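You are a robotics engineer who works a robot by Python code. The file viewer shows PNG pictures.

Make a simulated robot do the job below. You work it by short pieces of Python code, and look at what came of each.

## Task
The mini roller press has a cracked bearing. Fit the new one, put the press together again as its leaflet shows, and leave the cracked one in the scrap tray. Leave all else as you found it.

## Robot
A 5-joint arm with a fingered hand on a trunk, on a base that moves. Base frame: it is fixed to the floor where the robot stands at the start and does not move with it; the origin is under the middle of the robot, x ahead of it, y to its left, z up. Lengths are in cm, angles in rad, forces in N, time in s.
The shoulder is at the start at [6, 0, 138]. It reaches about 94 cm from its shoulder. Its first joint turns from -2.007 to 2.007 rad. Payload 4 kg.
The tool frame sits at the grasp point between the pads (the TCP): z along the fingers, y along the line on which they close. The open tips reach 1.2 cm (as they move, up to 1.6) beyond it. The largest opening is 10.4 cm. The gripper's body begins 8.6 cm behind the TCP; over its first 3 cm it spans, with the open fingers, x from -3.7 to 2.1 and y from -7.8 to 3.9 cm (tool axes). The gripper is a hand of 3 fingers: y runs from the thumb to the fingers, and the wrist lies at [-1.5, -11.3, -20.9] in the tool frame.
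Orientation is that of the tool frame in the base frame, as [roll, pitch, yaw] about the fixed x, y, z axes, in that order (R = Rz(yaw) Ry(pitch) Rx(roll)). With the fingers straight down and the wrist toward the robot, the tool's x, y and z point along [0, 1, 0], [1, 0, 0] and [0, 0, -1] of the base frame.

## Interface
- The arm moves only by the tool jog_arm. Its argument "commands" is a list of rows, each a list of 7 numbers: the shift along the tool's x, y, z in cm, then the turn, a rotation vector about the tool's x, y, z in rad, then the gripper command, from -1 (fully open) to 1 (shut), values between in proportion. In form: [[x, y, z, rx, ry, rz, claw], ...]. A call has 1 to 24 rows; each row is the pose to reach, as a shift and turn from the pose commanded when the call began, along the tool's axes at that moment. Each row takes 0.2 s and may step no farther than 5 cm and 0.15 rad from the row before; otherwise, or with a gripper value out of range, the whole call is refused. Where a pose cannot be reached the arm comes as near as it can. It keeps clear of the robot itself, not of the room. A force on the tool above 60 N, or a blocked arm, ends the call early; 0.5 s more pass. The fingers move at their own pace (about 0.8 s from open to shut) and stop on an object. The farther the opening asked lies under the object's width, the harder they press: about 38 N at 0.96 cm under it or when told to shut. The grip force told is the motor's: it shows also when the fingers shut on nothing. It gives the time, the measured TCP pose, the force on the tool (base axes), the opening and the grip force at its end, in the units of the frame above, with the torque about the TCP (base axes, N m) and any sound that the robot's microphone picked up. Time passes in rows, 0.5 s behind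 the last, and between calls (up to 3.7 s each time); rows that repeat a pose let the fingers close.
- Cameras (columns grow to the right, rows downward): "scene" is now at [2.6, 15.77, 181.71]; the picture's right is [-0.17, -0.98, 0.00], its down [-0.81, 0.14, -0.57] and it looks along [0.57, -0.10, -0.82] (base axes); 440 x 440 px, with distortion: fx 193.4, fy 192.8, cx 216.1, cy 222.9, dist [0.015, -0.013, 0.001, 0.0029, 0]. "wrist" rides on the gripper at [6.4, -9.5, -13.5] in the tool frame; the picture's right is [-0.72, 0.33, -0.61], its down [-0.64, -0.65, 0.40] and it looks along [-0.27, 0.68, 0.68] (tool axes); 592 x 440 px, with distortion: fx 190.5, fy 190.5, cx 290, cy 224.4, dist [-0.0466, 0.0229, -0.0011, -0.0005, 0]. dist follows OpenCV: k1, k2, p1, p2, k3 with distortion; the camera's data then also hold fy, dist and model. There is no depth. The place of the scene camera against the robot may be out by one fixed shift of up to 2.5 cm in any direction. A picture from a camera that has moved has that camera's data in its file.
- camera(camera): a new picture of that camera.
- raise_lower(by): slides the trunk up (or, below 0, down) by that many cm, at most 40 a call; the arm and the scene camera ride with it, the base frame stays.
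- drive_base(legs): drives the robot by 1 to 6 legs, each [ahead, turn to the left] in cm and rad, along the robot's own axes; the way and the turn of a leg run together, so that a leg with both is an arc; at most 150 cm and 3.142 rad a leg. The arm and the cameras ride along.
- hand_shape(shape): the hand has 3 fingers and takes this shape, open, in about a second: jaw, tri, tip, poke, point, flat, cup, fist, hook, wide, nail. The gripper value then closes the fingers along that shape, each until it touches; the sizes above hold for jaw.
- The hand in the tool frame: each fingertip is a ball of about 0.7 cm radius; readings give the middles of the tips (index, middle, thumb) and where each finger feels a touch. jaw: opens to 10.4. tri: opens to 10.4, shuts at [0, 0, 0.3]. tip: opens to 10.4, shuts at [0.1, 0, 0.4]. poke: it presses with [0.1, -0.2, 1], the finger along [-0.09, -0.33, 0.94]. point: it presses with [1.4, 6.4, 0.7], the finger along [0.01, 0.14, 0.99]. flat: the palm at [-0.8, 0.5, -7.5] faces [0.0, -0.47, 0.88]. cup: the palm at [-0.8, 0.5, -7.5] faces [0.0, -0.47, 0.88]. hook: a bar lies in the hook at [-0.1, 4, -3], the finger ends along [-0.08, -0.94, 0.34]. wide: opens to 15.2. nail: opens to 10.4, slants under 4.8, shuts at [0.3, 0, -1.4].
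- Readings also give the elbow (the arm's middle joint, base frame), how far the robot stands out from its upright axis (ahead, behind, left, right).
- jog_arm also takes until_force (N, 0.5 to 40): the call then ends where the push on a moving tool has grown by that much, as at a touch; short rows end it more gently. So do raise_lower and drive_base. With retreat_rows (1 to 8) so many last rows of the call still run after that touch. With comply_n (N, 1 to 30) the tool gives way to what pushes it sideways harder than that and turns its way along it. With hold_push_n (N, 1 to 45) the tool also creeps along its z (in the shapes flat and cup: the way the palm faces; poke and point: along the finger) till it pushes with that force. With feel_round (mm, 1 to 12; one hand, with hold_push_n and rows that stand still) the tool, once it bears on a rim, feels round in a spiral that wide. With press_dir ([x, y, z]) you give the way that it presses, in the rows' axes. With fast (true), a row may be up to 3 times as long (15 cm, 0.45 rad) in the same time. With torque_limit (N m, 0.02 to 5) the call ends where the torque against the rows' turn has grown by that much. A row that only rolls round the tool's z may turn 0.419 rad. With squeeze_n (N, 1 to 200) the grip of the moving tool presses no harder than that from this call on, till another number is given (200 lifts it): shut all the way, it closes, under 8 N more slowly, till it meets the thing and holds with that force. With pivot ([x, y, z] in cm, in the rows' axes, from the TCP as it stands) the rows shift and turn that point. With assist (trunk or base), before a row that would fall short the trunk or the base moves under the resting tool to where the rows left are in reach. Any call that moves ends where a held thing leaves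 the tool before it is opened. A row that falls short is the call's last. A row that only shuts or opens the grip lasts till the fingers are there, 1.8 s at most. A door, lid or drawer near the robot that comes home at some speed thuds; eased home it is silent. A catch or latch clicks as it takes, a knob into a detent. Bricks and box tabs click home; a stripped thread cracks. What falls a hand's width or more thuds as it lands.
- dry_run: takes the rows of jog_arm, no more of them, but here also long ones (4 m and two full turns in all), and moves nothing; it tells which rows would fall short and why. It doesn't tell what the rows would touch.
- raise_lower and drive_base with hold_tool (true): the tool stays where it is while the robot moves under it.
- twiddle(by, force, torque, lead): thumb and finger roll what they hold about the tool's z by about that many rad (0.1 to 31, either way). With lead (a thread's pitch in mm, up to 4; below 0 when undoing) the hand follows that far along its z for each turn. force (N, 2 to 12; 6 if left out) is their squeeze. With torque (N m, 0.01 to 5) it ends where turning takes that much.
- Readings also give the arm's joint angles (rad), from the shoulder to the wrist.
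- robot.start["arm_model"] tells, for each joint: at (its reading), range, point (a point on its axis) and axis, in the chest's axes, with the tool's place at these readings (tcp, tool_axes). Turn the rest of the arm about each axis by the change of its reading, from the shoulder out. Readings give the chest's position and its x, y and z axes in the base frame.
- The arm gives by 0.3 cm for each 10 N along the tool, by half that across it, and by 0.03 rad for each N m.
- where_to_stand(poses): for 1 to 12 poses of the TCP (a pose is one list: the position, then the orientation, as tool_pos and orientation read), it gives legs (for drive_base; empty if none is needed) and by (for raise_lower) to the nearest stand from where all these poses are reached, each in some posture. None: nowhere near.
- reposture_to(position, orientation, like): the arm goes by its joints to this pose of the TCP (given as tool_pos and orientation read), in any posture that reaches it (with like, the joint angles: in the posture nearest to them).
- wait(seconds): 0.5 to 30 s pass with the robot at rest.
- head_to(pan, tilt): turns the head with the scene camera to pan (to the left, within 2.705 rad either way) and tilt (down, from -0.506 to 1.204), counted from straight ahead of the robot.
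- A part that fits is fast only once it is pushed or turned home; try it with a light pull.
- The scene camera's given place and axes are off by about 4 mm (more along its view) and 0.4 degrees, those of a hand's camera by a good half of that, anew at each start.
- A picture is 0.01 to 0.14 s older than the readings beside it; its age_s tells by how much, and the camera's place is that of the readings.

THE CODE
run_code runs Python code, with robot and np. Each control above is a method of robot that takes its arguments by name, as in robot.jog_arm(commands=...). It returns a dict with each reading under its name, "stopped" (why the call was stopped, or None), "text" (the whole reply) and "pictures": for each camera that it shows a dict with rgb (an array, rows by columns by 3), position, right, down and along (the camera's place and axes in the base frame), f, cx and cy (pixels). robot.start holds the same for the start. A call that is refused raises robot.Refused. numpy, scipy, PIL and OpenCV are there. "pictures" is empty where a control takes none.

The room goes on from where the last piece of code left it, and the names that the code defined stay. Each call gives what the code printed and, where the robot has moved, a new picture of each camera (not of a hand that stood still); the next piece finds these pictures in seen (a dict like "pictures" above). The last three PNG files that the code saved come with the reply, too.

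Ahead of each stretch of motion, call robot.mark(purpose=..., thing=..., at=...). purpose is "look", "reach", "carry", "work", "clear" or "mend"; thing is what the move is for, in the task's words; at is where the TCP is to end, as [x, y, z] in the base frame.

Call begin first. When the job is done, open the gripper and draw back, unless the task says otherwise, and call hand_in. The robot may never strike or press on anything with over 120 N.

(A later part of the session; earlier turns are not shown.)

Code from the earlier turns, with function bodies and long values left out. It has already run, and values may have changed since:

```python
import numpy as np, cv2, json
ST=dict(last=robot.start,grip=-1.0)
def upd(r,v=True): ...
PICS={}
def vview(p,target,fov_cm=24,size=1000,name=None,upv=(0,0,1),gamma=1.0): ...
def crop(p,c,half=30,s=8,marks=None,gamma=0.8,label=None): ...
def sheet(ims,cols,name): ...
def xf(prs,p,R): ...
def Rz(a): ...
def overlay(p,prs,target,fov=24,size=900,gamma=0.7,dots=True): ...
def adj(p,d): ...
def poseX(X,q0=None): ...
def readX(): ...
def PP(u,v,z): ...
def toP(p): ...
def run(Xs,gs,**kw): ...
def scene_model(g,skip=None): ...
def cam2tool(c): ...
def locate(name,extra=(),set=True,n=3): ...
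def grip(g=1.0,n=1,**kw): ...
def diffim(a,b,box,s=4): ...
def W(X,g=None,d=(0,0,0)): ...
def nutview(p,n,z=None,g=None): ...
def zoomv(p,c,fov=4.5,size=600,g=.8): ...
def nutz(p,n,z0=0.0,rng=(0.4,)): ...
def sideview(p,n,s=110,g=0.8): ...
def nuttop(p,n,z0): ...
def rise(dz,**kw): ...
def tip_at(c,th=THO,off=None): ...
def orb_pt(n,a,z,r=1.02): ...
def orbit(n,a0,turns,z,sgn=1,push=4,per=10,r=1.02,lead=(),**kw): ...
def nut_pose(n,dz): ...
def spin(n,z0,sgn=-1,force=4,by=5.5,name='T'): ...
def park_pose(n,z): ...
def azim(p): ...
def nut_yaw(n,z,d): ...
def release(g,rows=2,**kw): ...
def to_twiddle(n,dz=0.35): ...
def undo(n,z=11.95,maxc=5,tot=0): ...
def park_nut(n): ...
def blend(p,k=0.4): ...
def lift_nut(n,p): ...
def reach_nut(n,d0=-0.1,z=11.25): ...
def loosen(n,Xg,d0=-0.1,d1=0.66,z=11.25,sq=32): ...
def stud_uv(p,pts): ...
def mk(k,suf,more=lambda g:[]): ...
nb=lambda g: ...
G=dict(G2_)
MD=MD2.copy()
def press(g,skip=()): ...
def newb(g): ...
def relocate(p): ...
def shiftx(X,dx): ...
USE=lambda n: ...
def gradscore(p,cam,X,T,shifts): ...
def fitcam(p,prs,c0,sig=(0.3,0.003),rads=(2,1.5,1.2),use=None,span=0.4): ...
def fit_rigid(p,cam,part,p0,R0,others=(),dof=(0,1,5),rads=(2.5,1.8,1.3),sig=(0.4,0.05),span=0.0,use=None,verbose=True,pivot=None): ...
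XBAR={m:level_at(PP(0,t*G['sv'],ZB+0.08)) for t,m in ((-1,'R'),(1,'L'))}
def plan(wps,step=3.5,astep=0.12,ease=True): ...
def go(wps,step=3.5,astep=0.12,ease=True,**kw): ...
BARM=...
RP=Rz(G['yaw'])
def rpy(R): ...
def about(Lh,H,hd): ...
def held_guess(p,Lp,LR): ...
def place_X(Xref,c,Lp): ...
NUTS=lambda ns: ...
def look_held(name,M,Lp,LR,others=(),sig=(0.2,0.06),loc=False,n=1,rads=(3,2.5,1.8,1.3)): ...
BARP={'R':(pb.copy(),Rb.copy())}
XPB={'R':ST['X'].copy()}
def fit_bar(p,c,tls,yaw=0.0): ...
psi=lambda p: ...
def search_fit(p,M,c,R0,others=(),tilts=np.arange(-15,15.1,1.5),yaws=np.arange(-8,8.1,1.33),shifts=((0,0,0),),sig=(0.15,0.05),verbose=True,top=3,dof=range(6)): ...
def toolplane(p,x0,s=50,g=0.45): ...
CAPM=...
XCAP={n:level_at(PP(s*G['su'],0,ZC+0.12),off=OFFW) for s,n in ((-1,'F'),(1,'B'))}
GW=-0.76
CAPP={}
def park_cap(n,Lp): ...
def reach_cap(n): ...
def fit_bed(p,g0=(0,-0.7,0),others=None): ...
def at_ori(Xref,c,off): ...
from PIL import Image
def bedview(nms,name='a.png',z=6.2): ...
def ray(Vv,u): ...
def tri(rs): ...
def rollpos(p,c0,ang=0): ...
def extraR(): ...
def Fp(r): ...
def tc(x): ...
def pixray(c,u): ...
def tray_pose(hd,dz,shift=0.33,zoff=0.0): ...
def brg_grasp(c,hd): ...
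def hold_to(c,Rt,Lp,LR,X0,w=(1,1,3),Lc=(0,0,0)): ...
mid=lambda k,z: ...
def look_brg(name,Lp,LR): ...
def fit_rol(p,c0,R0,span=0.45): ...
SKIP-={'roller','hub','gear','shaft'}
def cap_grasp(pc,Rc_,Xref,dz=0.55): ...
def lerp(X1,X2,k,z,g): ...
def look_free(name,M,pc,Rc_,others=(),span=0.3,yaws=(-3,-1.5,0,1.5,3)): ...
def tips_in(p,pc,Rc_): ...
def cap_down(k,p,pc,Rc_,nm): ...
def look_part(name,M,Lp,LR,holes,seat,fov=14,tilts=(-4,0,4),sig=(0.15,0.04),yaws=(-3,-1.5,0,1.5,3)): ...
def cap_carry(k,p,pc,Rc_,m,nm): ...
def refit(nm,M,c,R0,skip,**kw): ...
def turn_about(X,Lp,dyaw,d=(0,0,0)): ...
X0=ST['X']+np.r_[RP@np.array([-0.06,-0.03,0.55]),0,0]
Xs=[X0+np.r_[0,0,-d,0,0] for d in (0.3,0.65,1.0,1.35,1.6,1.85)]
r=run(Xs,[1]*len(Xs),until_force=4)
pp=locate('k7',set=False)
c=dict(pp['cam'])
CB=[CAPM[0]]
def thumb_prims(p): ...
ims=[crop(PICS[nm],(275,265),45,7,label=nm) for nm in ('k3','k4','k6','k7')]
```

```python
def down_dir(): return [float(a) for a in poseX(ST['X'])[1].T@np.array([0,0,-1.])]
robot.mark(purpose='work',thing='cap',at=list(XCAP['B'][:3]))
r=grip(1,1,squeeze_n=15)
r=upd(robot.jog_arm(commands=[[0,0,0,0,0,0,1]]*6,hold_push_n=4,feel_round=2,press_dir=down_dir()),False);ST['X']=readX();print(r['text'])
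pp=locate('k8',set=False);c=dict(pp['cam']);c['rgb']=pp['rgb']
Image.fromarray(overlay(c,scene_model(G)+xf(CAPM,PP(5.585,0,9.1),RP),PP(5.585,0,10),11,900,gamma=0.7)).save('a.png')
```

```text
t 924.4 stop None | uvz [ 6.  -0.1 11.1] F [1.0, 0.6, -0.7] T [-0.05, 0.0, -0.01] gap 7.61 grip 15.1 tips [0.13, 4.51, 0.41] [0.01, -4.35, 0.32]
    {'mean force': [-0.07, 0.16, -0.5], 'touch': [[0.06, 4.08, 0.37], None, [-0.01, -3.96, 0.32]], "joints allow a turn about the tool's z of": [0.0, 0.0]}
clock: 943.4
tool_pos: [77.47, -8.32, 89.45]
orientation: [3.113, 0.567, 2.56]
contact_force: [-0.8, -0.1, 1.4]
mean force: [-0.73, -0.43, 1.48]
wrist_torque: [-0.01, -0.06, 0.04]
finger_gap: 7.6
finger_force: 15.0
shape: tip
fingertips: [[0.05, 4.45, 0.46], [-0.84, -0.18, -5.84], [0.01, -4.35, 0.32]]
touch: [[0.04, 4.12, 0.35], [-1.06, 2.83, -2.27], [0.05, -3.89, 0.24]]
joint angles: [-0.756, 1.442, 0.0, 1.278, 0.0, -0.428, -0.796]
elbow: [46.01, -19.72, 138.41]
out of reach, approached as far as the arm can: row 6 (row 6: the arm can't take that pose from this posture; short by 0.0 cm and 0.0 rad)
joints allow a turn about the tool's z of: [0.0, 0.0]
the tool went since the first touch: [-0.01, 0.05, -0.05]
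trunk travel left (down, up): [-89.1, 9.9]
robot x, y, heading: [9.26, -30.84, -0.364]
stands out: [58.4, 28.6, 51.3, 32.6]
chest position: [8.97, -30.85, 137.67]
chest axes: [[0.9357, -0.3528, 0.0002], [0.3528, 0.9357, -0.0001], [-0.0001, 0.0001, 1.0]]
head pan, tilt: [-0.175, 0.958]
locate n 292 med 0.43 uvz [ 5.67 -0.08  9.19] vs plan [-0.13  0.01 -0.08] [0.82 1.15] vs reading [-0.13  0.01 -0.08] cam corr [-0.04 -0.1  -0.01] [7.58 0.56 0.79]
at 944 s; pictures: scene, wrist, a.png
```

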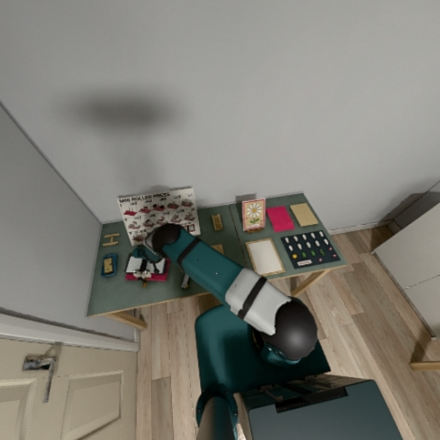

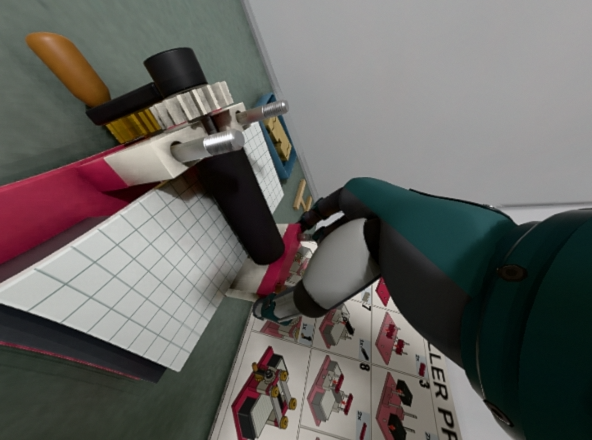

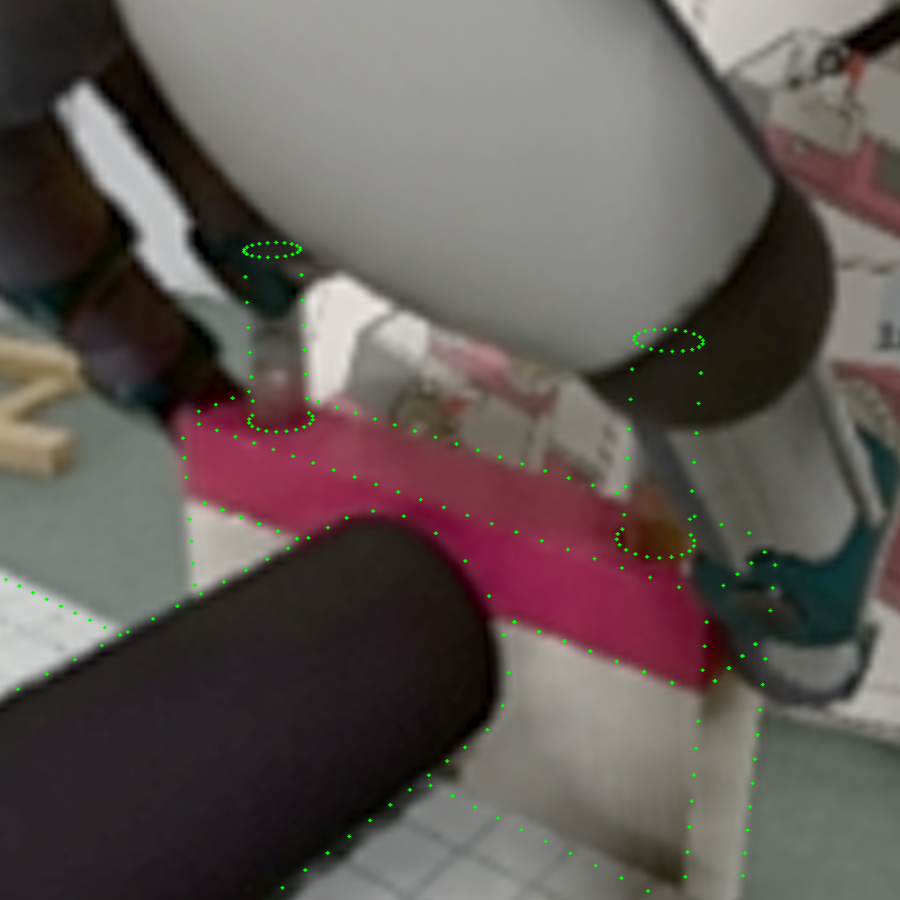

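```python
blend(pp,0.5);SKIP-={'capB'}
X1=ST['X'].copy()
robot.mark(purpose='clear',thing='cap',at=list(X1[:3]+[0,0,5]))
r=run([X1+np.r_[0,0,0.05,0,0]]*3,[GW]*3)
XC=cap_grasp(*CAPP['F'],XCAP['F'],dz=0.5)
robot.mark(purpose='reach',thing='cap',at=list(XC[:3]))
r=go([W(X1,GW,(0,0,2.5)),lerp(X1,XC,0.03,94.2,GW),lerp(X1,XC,0.2,95,GW),lerp(X1,XC,0.55,92,GW),lerp(X1,XC,0.9,87,GW),W(XC,GW,(0,0,2.2))],step=3.0)
p,pc,Rc_=look_free('k9',CAPM,*CAPP['F'])
```

```text
t 945.0 stop None | uvz [5.65 0.06 9.39] F [-4.2, -0.8, 4.5] T [0.12, -0.13, 0.07] gap 9.2 grip 0.1 tips [0.0, 5.26, 0.35] [0.01, -5.43, 0.33]
    {'mean force': [-2.79, -0.45, 3.75], 'touch': [None, [-1.09, 3.09, -2.21], None], "joints allow a turn about the tool's z of": [0.0, 0.0]}
t 949.0 stop None | uvz [ 10.45 -30.92   3.7 ] F [-0.2, -0.8, 0.6] T [-0.01, 0.02, -0.03] gap 9.2 grip 0.2 tips [0.0, 5.26, 0.35] [0.01, -5.43, 0.33]
    {"joints allow a turn about the tool's z of": [0.0, 0.0]}
score 4.60 pos [ 64.82 -36.85  81.55] uvz [ 10.37 -30.96   1.38] rpy [  0.85  -0.53 -64.9 ] rel. press [  0.85  -0.53 -32.57]
reading - plan [ 0.29  0.16 -0.14]
at 949 s; pictures: scene, wrist, a.png
```

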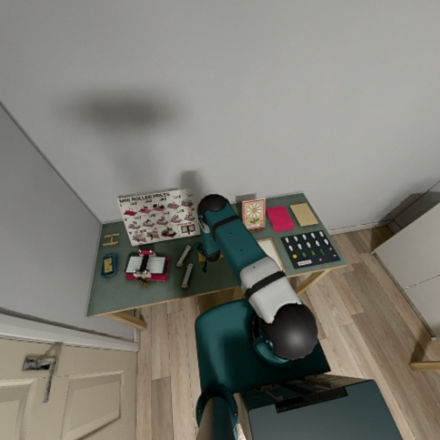

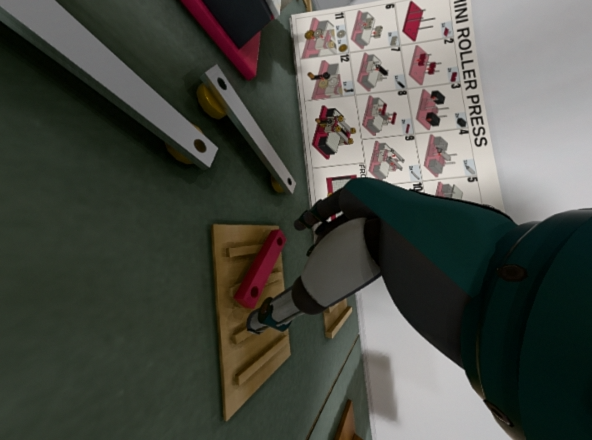

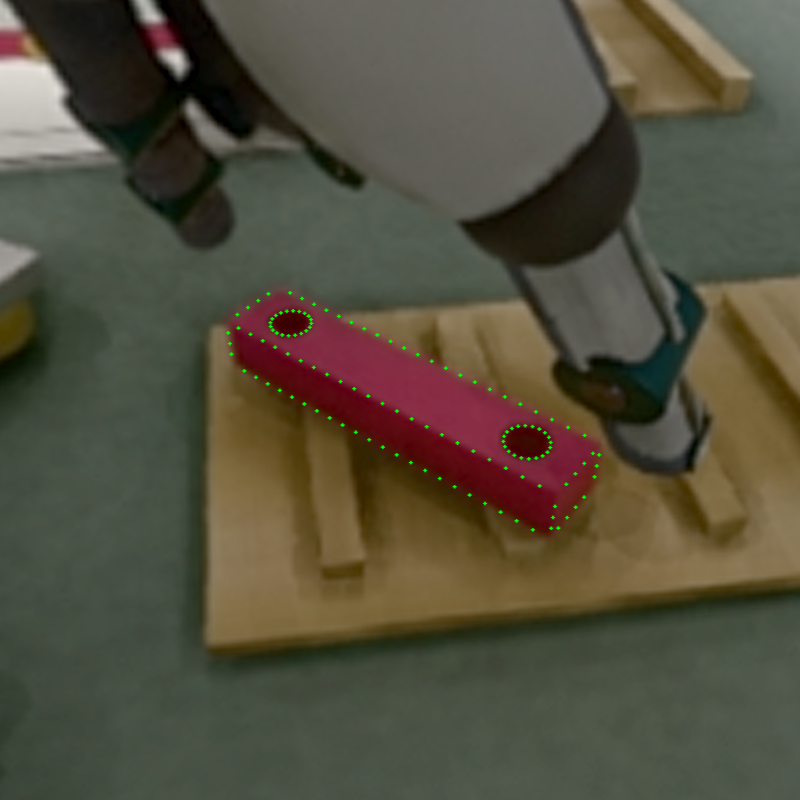

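```python
p,pc,Rc_,m=cap_down('F',p,pc,Rc_,'k10')
```

```text
t 950.3 stop None | uvz [ 10.4  -31.1    1.84] F [0.4, -0.9, 0.2] T [0.02, -0.01, 0.01] gap 9.2 grip 0.0 tips [0.0, 5.26, 0.35] [0.01, -5.43, 0.33]
    {"joints allow a turn about the tool's z of": [0.0, 0.0]}
score 4.27 pos [ 64.76 -36.97  81.25] uvz [ 10.38 -31.1    1.07] rpy [  1.36  -0.57 -64.06] rel. press [  1.36  -0.57 -31.73]
reading - plan [ 0.21 -0.16 -0.29]
tips [0.45 5.37 0.18] [-0.06 -5.31  0.47]
at 950 s; pictures: scene, wrist, a.png
```

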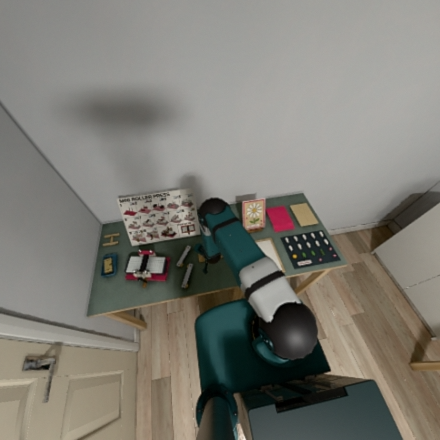

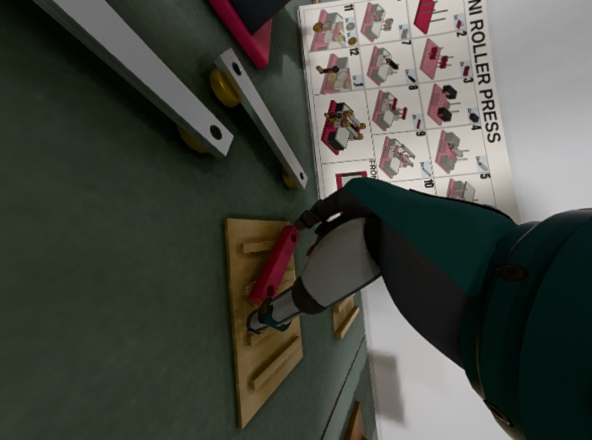

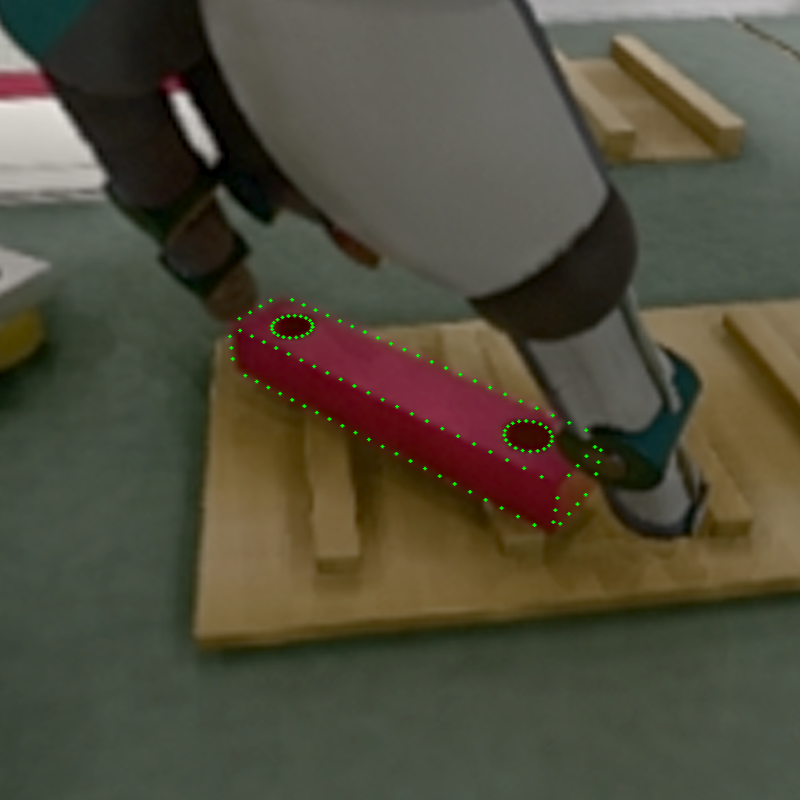

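```python
pp,pb,Rb,Lp,LR,E=cap_carry('F',p,pc,Rc_,m,'k11')
print(Lp)
a,b=fit_rigid(pp,pp['cam'],CB,pb,RP,scene_model(G)+thumb_prims(pp),dof=range(6),rads=(2.2,1.6,1.2),sig=(0.15,0.15,0.15,0.03,0.06,0.02),verbose=False);print(toP(a),rpy(b))
```

```text
t 950.8 stop None | uvz [ 10.3  -31.02   1.61] F [-0.5, -0.3, -0.5] T [0.0, 0.01, 0.0] gap 9.2 grip 0.1 tips [0.0, 5.26, 0.35] [0.01, -5.43, 0.33]
    {"joints allow a turn about the tool's z of": [0.0, 0.0]}
t 952.5 stop None | uvz [ 10.3  -31.01   1.65] F [-0.3, 0.6, 0.3] T [0.03, 0.02, 0.01] gap 8.02 grip 7.8 tips [-0.01, 4.5, 0.44] [-0.03, -4.56, 0.26]
    {'mean force': [-0.33, -0.08, 0.16], 'touch': [[0.0, 4.07, 0.37], None, [-0.04, -3.84, 0.35]], "joints allow a turn about the tool's z of": [0.0, 0.0]}
[[-0.01, 4.5, 0.44], [-0.87, -0.33, -5.38], [-0.03, -4.56, 0.26]]
[-5.66  0.06 13.77] [0.87 1.76 0.18]
t 956.5 stop None | uvz [-5.41 -0.11 13.77] F [0.2, 0.4, -1.3] T [0.01, 0.03, -0.01] gap 7.89 grip 8.1 tips [-0.02, 4.5, 0.5] [-0.12, -4.48, 0.27]
    {'touch': [[0.03, 4.08, 0.47], None, [-0.13, -3.92, 0.3]], "joints allow a turn about the tool's z of": [0.0, 0.0]}
t 956.8 stop None | uvz [-5.41 -0.11 13.79] F [-0.6, 0.2, -0.2] T [0.01, 0.01, -0.03] gap 8.06 grip 7.6 tips [-0.02, 4.5, 0.5] [-0.12, -4.48, 0.27]
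    {'mean force': [-0.27, -0.08, -0.75], 'touch': [[0.08, 3.96, 0.48], None, [-0.02, -3.96, 0.34]], "joints allow a turn about the tool's z of": [0.0, 0.0]}
locate n 324 med 0.37 uvz [-5.52 -0.04 13.78] vs plan [ 0.04 -0.04  0.01] [-4.13  0.14] vs reading [-0.11  0.07 -0.01] cam corr [-0.13  0.13 -0.12] [1.52 1.98 0.03]
score 4.98 pos [67.91 -2.18 93.61] uvz [-5.56 -0.02 13.43] rpy [  1.13   2.79 -33.56] rel. press [ 1.13  2.79 -1.23]
holes [array([-0.07, -0.  , 12.79]), array([ 0.06, -0.  , 12.9 ])]
[0.16 0.02 0.31]
[-5.56 -0.01 13.43] [ 1.19  1.04 -0.68]
at 957 s; pictures: scene, wrist, a.png
```

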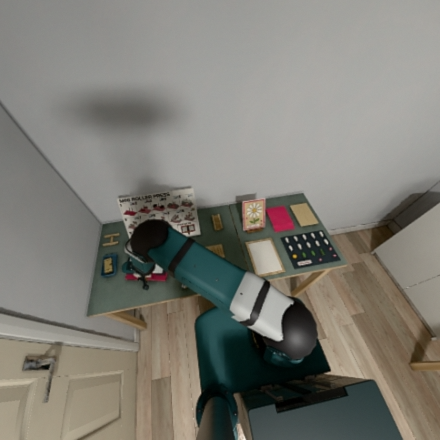

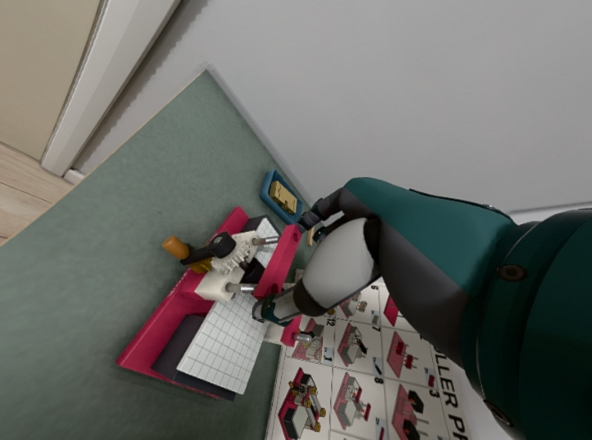

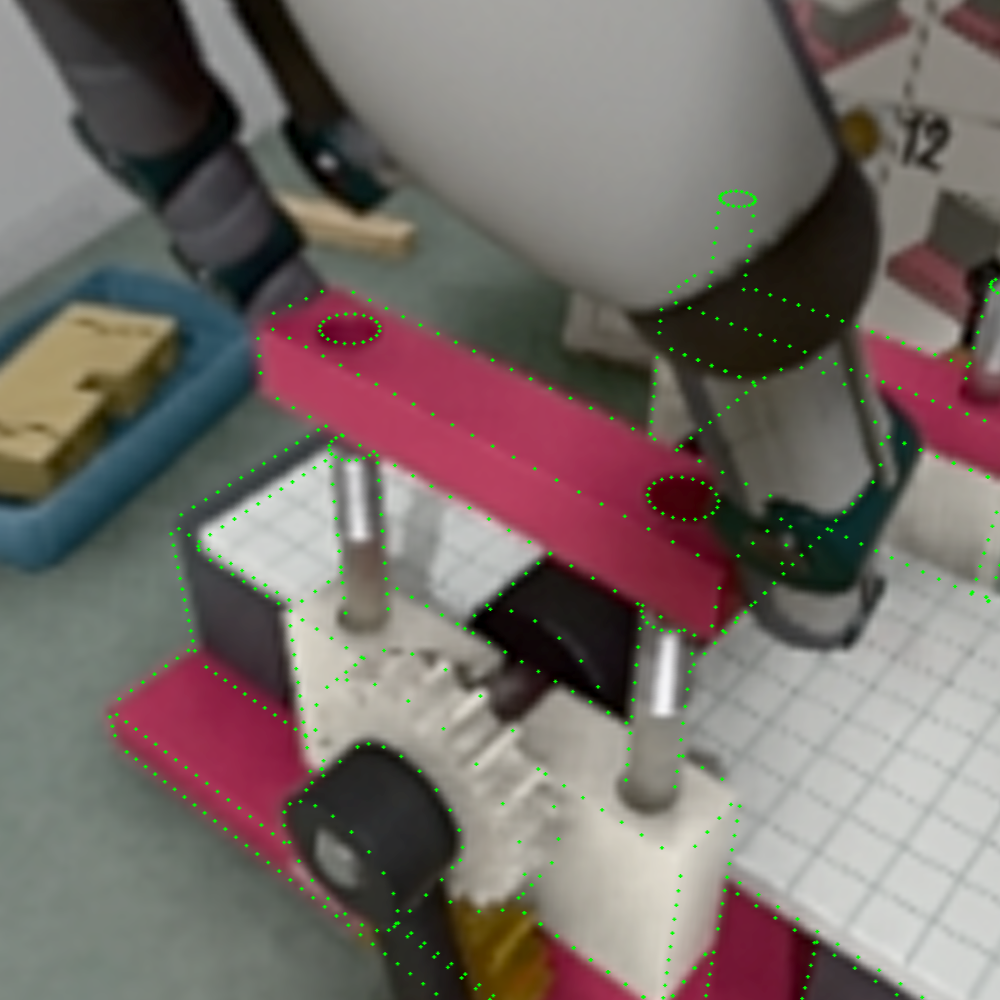

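```python
X0=turn_about(ST['X'],Lp,np.radians(0.9),(0.02,0.04,0))
Xs=[X0+np.r_[0,0,-d,0,0] for d in (0.15,0.4,0.65,0.9,1.15,1.45,1.75,2.0,2.2,2.4,2.6,2.8,3.1,3.4,3.7,3.95,4.15,4.3,4.45,4.6,4.75)]
r=run(Xs,[1]*len(Xs),until_force=4,squeeze_n=15);print(Fp(r),r['fingertips'])
pp=locate('k12',set=False);c=dict(pp['cam']);c['rgb']=pp['rgb']
Image.fromarray(overlay(c,scene_model(G)+xf(CAPM,PP(-5.585,0,9.1),RP),PP(-5.585,0,10),12,900,gamma=0.7)).save('a.png')
```

```text
t 961.6 stop stopped in row 21: the force on the tool changed by as much as was asked; the commanded pose now lies on the row's line, as far along as the tool got | uvz [-5.47 -0.    9.47] F [1.1, -1.7, 1.1] T [-0.08, 0.04, 0.1] gap 7.92 grip 15.4 tips [-0.1, 4.43, 0.38] [-0.03, -4.53, 0.4]
    {'touch': [[-0.14, 4.0, 0.37], None, [-0.06, -3.99, 0.3]], "joints allow a turn about the tool's z of": [0.0, 0.0], 'stopped in row 21': "the force on the tool changed by as much as was asked; the commanded pose now lies on the row's line, as far along as the tool got"}
[ 1.84 -0.85  1.1 ] [[-0.1, 4.43, 0.38], [-0.95, -0.3, -5.82], [-0.03, -4.53, 0.4]]
locate n 270 med 0.32 uvz [-5.62  0.04  9.43] vs plan [-0.15  0.05 -0.04] [-2.71  1.3 ] vs reading [-0.15  0.05 -0.04] cam corr [-0.2  -0.04 -0.05] [ 3.04  1.57 -0.12]
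at 962 s; pictures: scene, wrist, a.png
```

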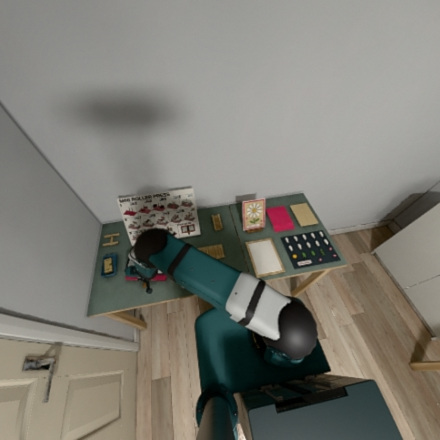

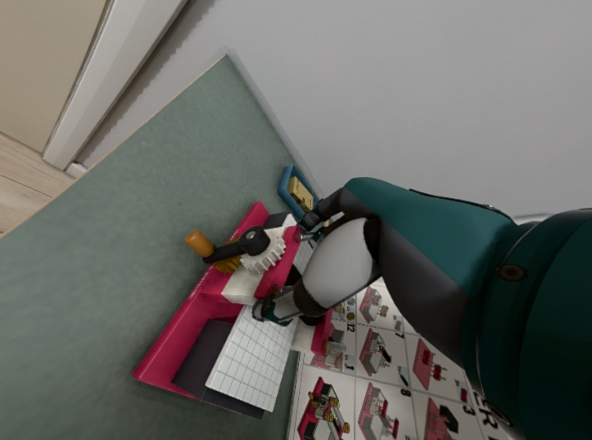

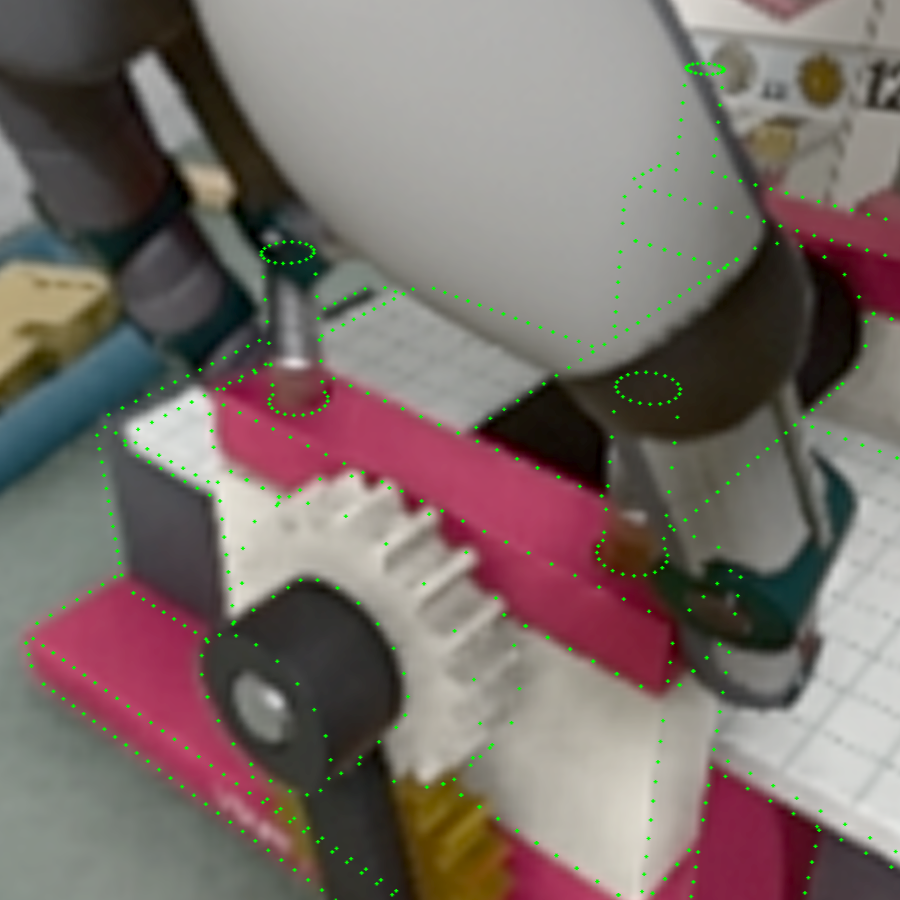

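```python
blend(pp,0.5);SKIP-={'capF'}
X1=ST['X'].copy()
robot.mark(purpose='clear',thing='cap',at=list(X1[:3]+[0,0,5]))
r=run([X1+np.r_[0,0,d,0,0] for d in (0.03,0.1,0.3)],[GW]*3)
OFB=np.array([0.0,-0.08,0.33]);gBar=0.36
def bar_grasp(pc,k): return place_X(XBAR[k],pc+[0,0,0.05],OFB)
XC=bar_grasp(BARP['L'][0],'L');print(XC,XPB['L'])
robot.mark(purpose='reach',thing='tie bar',at=list(XC[:3]))
r=go([W(X1,GW,(0,0,2.5)),lerp(X1,XC,0.04,94.0,GW),lerp(X1,XC,0.3,94.5,-0.3),lerp(X1,XC,0.7,91,0.2),lerp(X1,XC,0.94,86.8,gBar),W(XC,gBar,(0,0,2.0))],step=2.8)
NB_=lambda ns: NUTS(ns)
p,pc,Rc_=look_free('l0',BARM,*BARP['L'],others=NUTS(['FL','BL','FR','BR']))
```

```text
t 963.5 stop None | uvz [-5.45 -0.04  9.87] F [0.5, 0.6, -0.7] T [0.02, 0.01, -0.01] gap 9.53 grip 0.0 tips [0.03, 5.35, 0.43] [-0.01, -5.3, 0.36]
    {"joints allow a turn about the tool's z of": [0.0, 0.0]}
[ 68.98 -25.26  82.22   2.38  -0.67] [ 68.99 -25.23  82.37   2.38  -0.67]
t 966.5 stop None | uvz [  7.92 -18.87   3.79] F [-0.2, -0.1, -0.1] T [-0.02, 0.01, 0.02] gap 3.33 grip 0.1 tips [0.04, 2.38, 0.39] [0.0, -2.5, 0.31]
    {"joints allow a turn about the tool's z of": [0.0, 0.0]}
score 5.83 pos [ 69.04 -25.6   81.77] uvz [  7.92 -19.2    1.59] rpy [ -0.12  -0.55 -54.56] rel. press [ -0.12  -0.55 -22.24]
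reading - plan [ 0.04 -0.14 -0.17]
at 966 s; pictures: scene, wrist, a.png
```

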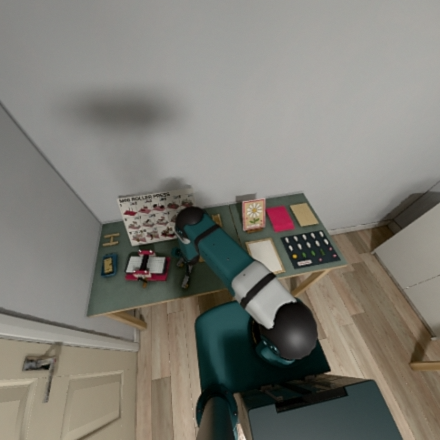

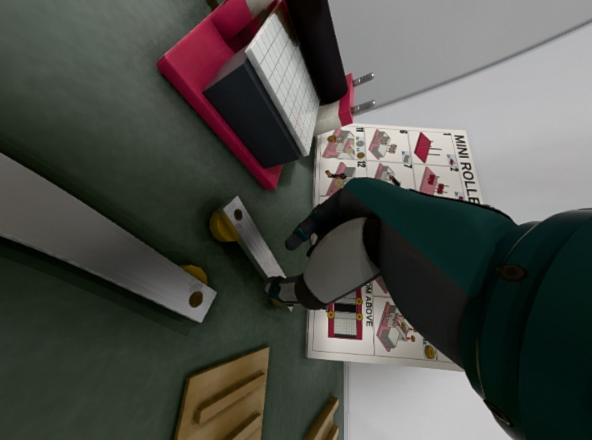

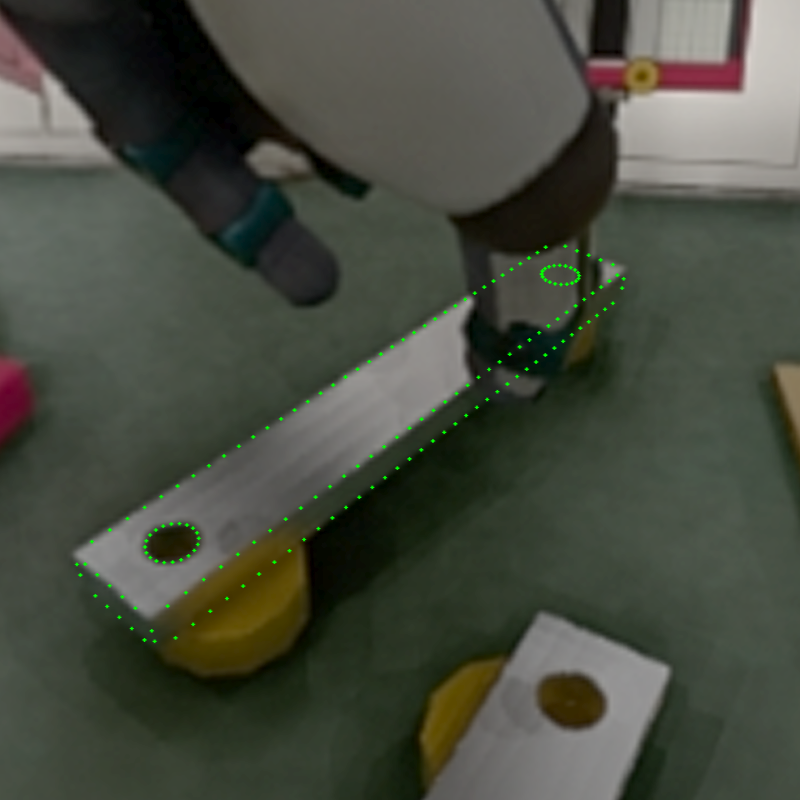

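```python
def bar_down(k,p,pc,Rc_,nm,ns):
    XC=bar_grasp(pc-(p['loc'][0]-ST['X'][:3])*0.6,k)
    r=go([W(XC,gBar,(0,0,1.0)),W(XC,gBar)],step=0.9,until_force=3)
    p,pc,Rc_=look_free(nm,BARM,pc,Rc_,others=NUTS(ns));m=tips_in(p,pc,Rc_);return p,pc,Rc_,m
p,pc,Rc_,m=bar_down('L',p,pc,Rc_,'l1',['FL','BL','FR','BR'])
```

```text
t 967.6 stop None | uvz [  7.7  -19.06   2.07] F [-0.1, 0.5, -0.1] T [0.01, 0.03, -0.01] gap 3.32 grip 0.1 tips [0.04, 2.38, 0.39] [0.0, -2.5, 0.31]
    {"joints allow a turn about the tool's z of": [0.0, 0.0]}
score 5.83 pos [ 69.09 -25.58  81.69] uvz [  7.95 -19.15   1.51] rpy [  0.76  -0.71 -54.82] rel. press [  0.76  -0.71 -22.49]
reading - plan [-0.07 -0.06 -0.04]
tips [-0.24  2.33  0.08] [ 0.06 -2.53  0.26]
at 968 s; pictures: scene, wrist, a.png
```

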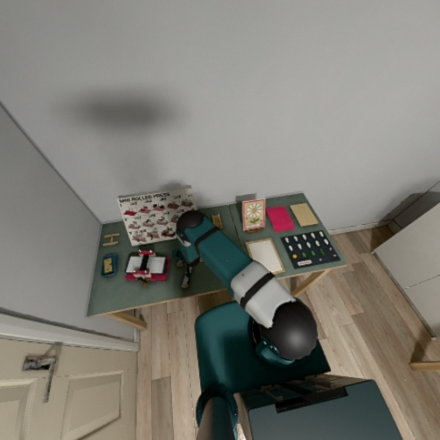

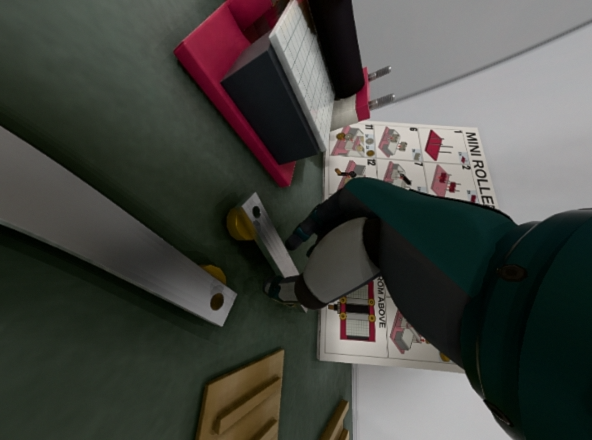

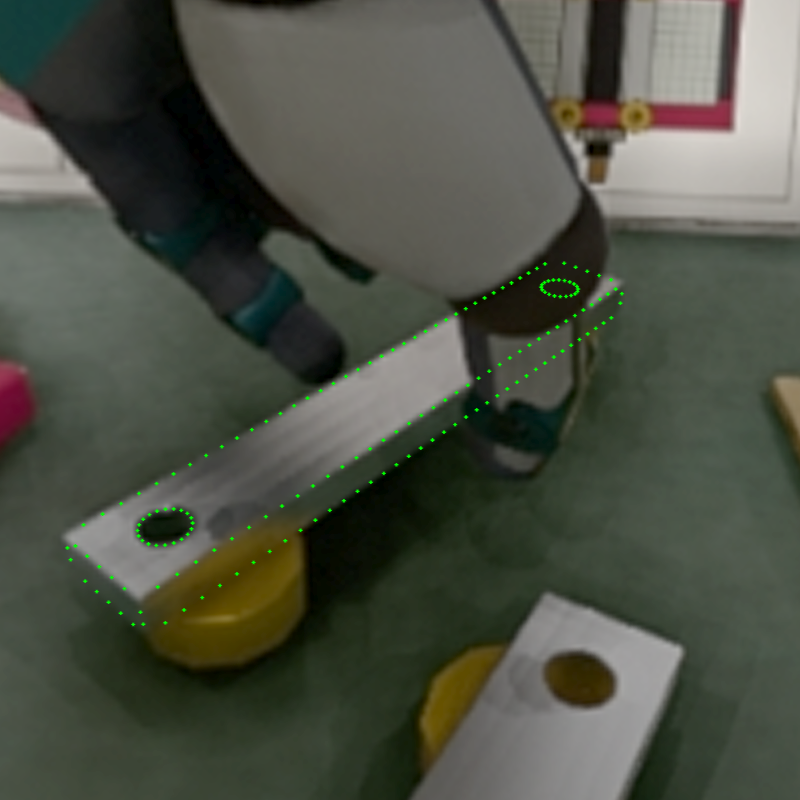

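```python
BH_=[(-G['su'],0,-0.385),(G['su'],0,-0.385)]
def bar_carry(k,p,pc,Rc_,m,nm):
    sv=G['sv']*(1 if k=='L' else -1)
    X0=ST['X']+np.r_[-Rc_@(m-[0,0,0.04]),0,0]
    run([X0,X0],[gBar,gBar]);r=grip(1.0,1,squeeze_n=7);r=grip(1.0,2,squeeze_n=20);print(r['fingertips'])
    robot.mark(purpose='carry',thing='tie bar',at=list(XBAR[k][:3]))
    R=poseX(X0)[1];Lp=R.T@np.array([0,0,-0.04])+OFB;LR=R.T@Rz(np.arctan2(Rc_[1,0],Rc_[0,0]))
    XH=place_X(XBAR[k],PP(0,sv,12.8+0.385),Lp);print(toP(XH[:3]))
    r=go([W(X0,1,(0,0,1.8)),lerp(X0,XH,0.1,88,1),lerp(X0,XH,0.4,94,1),lerp(X0,XH,0.75,95.6,1),lerp(X0,XH,0.95,94.7,1),W(XH,1)],step=2.4)
    r=grip(1,1)
    LR0=poseX(XBAR[k])[1].T@RP
    return look_part(nm,BARM,Lp,LR0,BH_,[(-G['su'],sv),(G['su'],sv)],fov=17,tilts=np.arange(-6,6.1,2),yaws=np.arange(-5,3.1,1),sig=(0.15,0.04))
pp,pb,Rb,Lp,LR,E=bar_carry('L',p,pc,Rc_,m,'l2')
```

```text
t 968.1 stop None | uvz [  7.85 -19.     1.84] F [0.1, 0.3, 0.1] T [0.01, -0.03, 0.03] gap 3.32 grip 0.0 tips [0.04, 2.38, 0.39] [0.0, -2.5, 0.31]
    {"joints allow a turn about the tool's z of": [0.0, 0.0]}
t 969.4 stop None | uvz [  7.85 -19.     1.84] F [0.0, 0.0, 0.1] T [0.0, 0.03, -0.01] gap 1.68 grip 7.2 tips [0.04, 1.41, 0.44] [0.11, -1.68, 0.32]
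    {'mean force': [-0.02, -0.13, 0.27], 'touch': [[0.04, 0.9, 0.42], None, [0.04, -1.16, 0.32]], "joints allow a turn about the tool's z of": [0.0, 0.0]}
t 970.3 stop None | uvz [  7.82 -19.11   1.79] F [0.1, 0.3, 0.1] T [-0.03, -0.01, 0.01] gap 1.41 grip 20.0 tips [0.05, 1.21, 0.29] [-0.16, -1.62, 0.32]
    {'mean force': [0.16, -0.23, 0.53], 'touch': [[0.01, 0.8, 0.22], None, [-0.09, -1.18, 0.3]], "joints allow a turn about the tool's z of": [0.0, 0.0]}
[[0.05, 1.21, 0.29], [-0.79, -0.3, -5.71], [-0.16, -1.62, 0.32]]
[-0.14  2.98 13.52]
t 973.8 stop None | uvz [-0.16  2.82 13.56] F [1.0, -0.3, -1.3] T [-0.02, -0.01, -0.01] gap 1.44 grip 20.3 tips [-0.02, 1.29, 0.35] [0.41, -1.5, 0.29]
    {'touch': [[0.07, 0.87, 0.48], None, [0.3, -1.12, 0.35]], "joints allow a turn about the tool's z of": [0.0, 0.0]}
t 974.0 stop None | uvz [-0.2   2.82 13.58] F [0.9, 0.1, -2.5] T [0.0, -0.02, -0.02] gap 1.49 grip 19.6 tips [0.01, 1.33, 0.34] [0.25, -1.59, 0.23]
    {'mean force': [0.16, -0.15, -1.16], 'touch': [[0.08, 0.9, 0.3], None, [0.19, -1.02, 0.3]], "joints allow a turn about the tool's z of": [0.0, 0.0]}
locate n 380 med 0.43 uvz [-0.27  2.89 13.51] vs plan [-0.12 -0.03 -0.03] [-6.27  1.86] vs reading [-0.07  0.07 -0.07] cam corr [-0.18 -0.03  0.01] [2.2  2.29 0.14]
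score 5.08 pos [74.01 -2.41 93.25] uvz [-0.28  3.05 13.07] rpy [  2.57   0.5  -38.57] rel. press [ 2.57  0.5  -6.25]
holes [array([-0.25,  0.78, 12.73]), array([-0.32, -0.44, 12.64])]
at 974 s; pictures: scene, wrist, a.png
```

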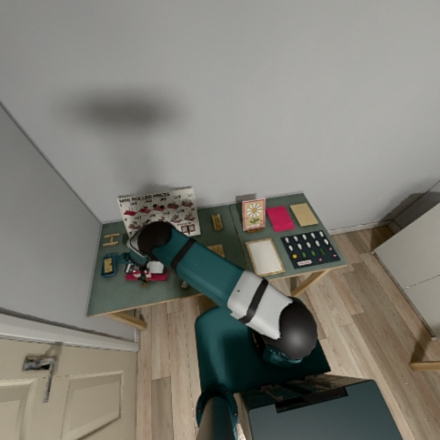

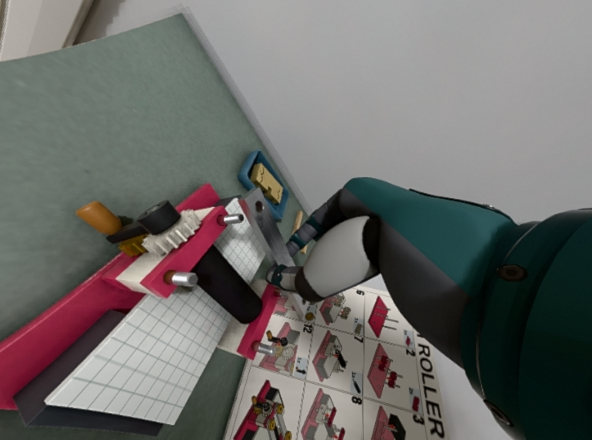

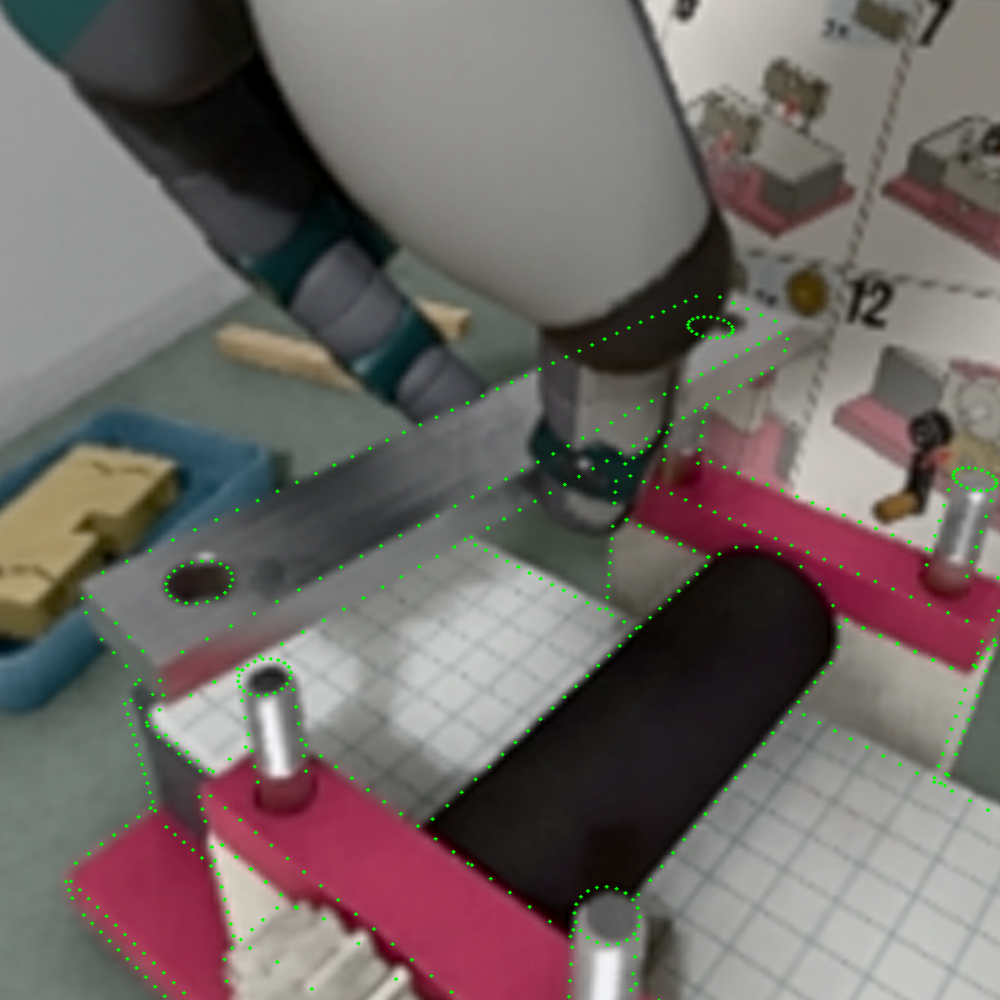

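```python
r=grip(1,4,squeeze_n=10)
def look_bar(nm,k,Lp,LR):
    sv=G['sv']*(1 if k=='L' else -1)
    p=locate(nm,set=False,n=4);t,R=p['loc'];oth=scene_model(G)+thumb_prims(p)
    pb,Rb=search_fit(p,BARM,t+R@Lp,R@LR,oth,tilts=np.arange(-4,4.1,1.33),yaws=np.arange(-4,4.1,1),shifts=[(a,b,z) for a in (-.15,0,.15) for b in (-.15,0,.15) for z in (-.15,0,.15)],sig=(0.15,0.04),top=5)
    E=np.array([toP(pb+Rb@np.array(h,float))-[h[0],sv,0] for h in BH_]);print('holes',E[0],E[1])
    c=dict(p['cam']);c['rgb']=p['rgb'];M=scene_model(G)+xf(BARM,pb,Rb)
    a=overlay(c,M,pb-[0,0,1],17,1000,gamma=0.8)
    b=[overlay(c,M,pb+Rb@np.array([u,0,-0.3]),5,500,gamma=0.8,dots=d) for u,d in ((G['su'],False),(G['su'],True))]
    Image.fromarray(np.hstack([a,np.vstack(b)])).save('a.png')
    return p,pb,Rb,R.T@(pb-t),R.T@Rb,E
pp,pb,Rb,Lp,LR,E=look_bar('l3','L',Lp,LR)
```

```text
t 975.3 stop None | uvz [-0.17  2.93 13.68] F [0.8, 0.1, -1.5] T [0.04, 0.04, 0.0] gap 1.61 grip 10.0 tips [-0.04, 1.4, 0.32] [-0.01, -1.64, 0.27]
    {'mean force': [0.05, 0.06, -1.54], 'touch': [[-0.03, 0.91, 0.34], None, [0.05, -1.11, 0.3]], "joints allow a turn about the tool's z of": [0.0, 0.0]}
locate n 368 med 0.43 uvz [-0.29  2.92 13.46] vs plan [-0.14  0.01 -0.08] [0.39 1.01] vs reading [-0.12 -0.01 -0.22] cam corr [-0.22 -0.17  0.09] [-0.39  2.65  1.61]
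score 5.08 pos [74.11 -2.53 93.3 ] uvz [-0.14  3.01 13.12] rpy [ -1.19  -2.5  -32.15] rel. press [-1.19 -2.5   0.18]
holes [-0.11  0.09 12.49] [-0.12  0.12 12.98]
at 975 s; pictures: scene, wrist, a.png
```

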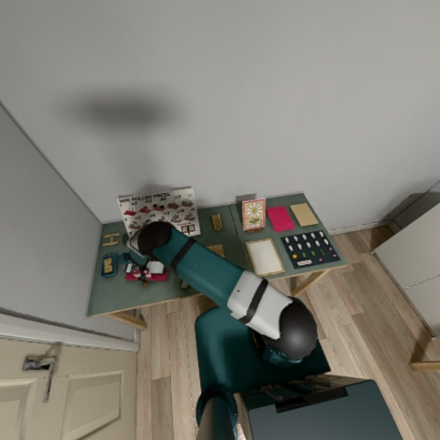

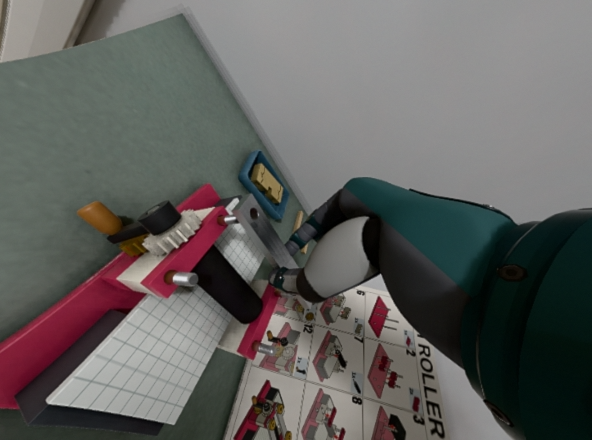

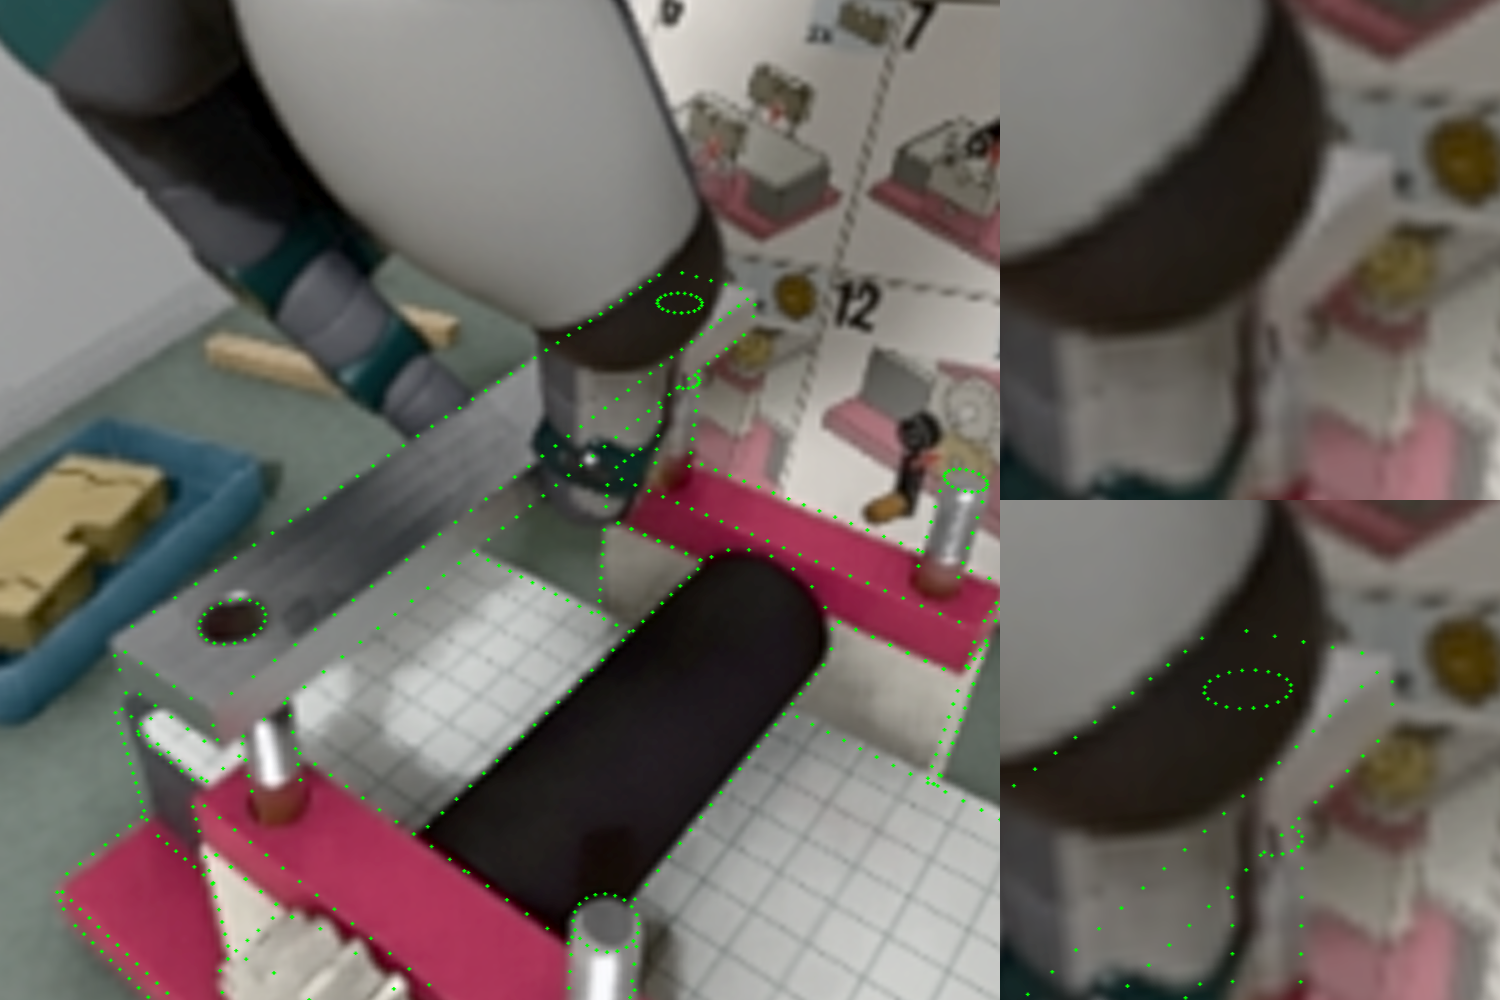

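```python
X0=ST['X']+np.r_[RP@np.array([0.14,-0.06,0]),0,0]
Xs=[X0+np.r_[0,0,-d,0,0] for d in (0.05,0.25,0.45,0.65,0.85,1.05,1.25,1.4,1.4,1.4)]
r=run(Xs,[1]*len(Xs),until_force=2.5);print(Fp(r),RP.T@np.array(r['wrist_torque']))
pp,pb,Rb,Lp,LR,E=look_bar('l4','L',Lp,LR)
```

```text
t 977.5 stop stopped in row 9: the force on the tool changed by as much as was asked; the commanded pose now lies on the row's line, as far along as the tool got | uvz [-0.04  2.82 12.6 ] F [0.3, -1.1, -1.1] T [-0.05, 0.0, 0.04] gap 1.64 grip 9.9 tips [0.09, 1.38, 0.34] [-0.01, -1.64, 0.27]
    {'touch': [[-0.01, 0.98, 0.43], None, [0.03, -1.09, 0.26]], "joints allow a turn about the tool's z of": [0.0, 0.0], 'stopped in row 9': "the force on the tool changed by as much as was asked; the commanded pose now lies on the row's line, as far along as the tool got"}
[ 0.84 -0.77 -1.1 ] [-0.04 -0.03  0.04]
locate n 336 med 0.36 uvz [-0.17  2.86 12.52] vs plan [-0.13  0.04 -0.08] [0.34 0.33] vs reading [-0.13  0.04 -0.08] cam corr [-0.09 -0.08 -0.  ] [-0.33  0.72  1.44]
score 5.14 pos [74.29 -2.57 92.26] uvz [ 0.04  3.06 12.08] rpy [ -0.54  -0.96 -33.19] rel. press [-0.54 -0.96 -0.86]
holes [ 0.05  0.25 11.6 ] [ 0.04  0.08 11.79]
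at 980 s; pictures: scene, wrist, a.png
```

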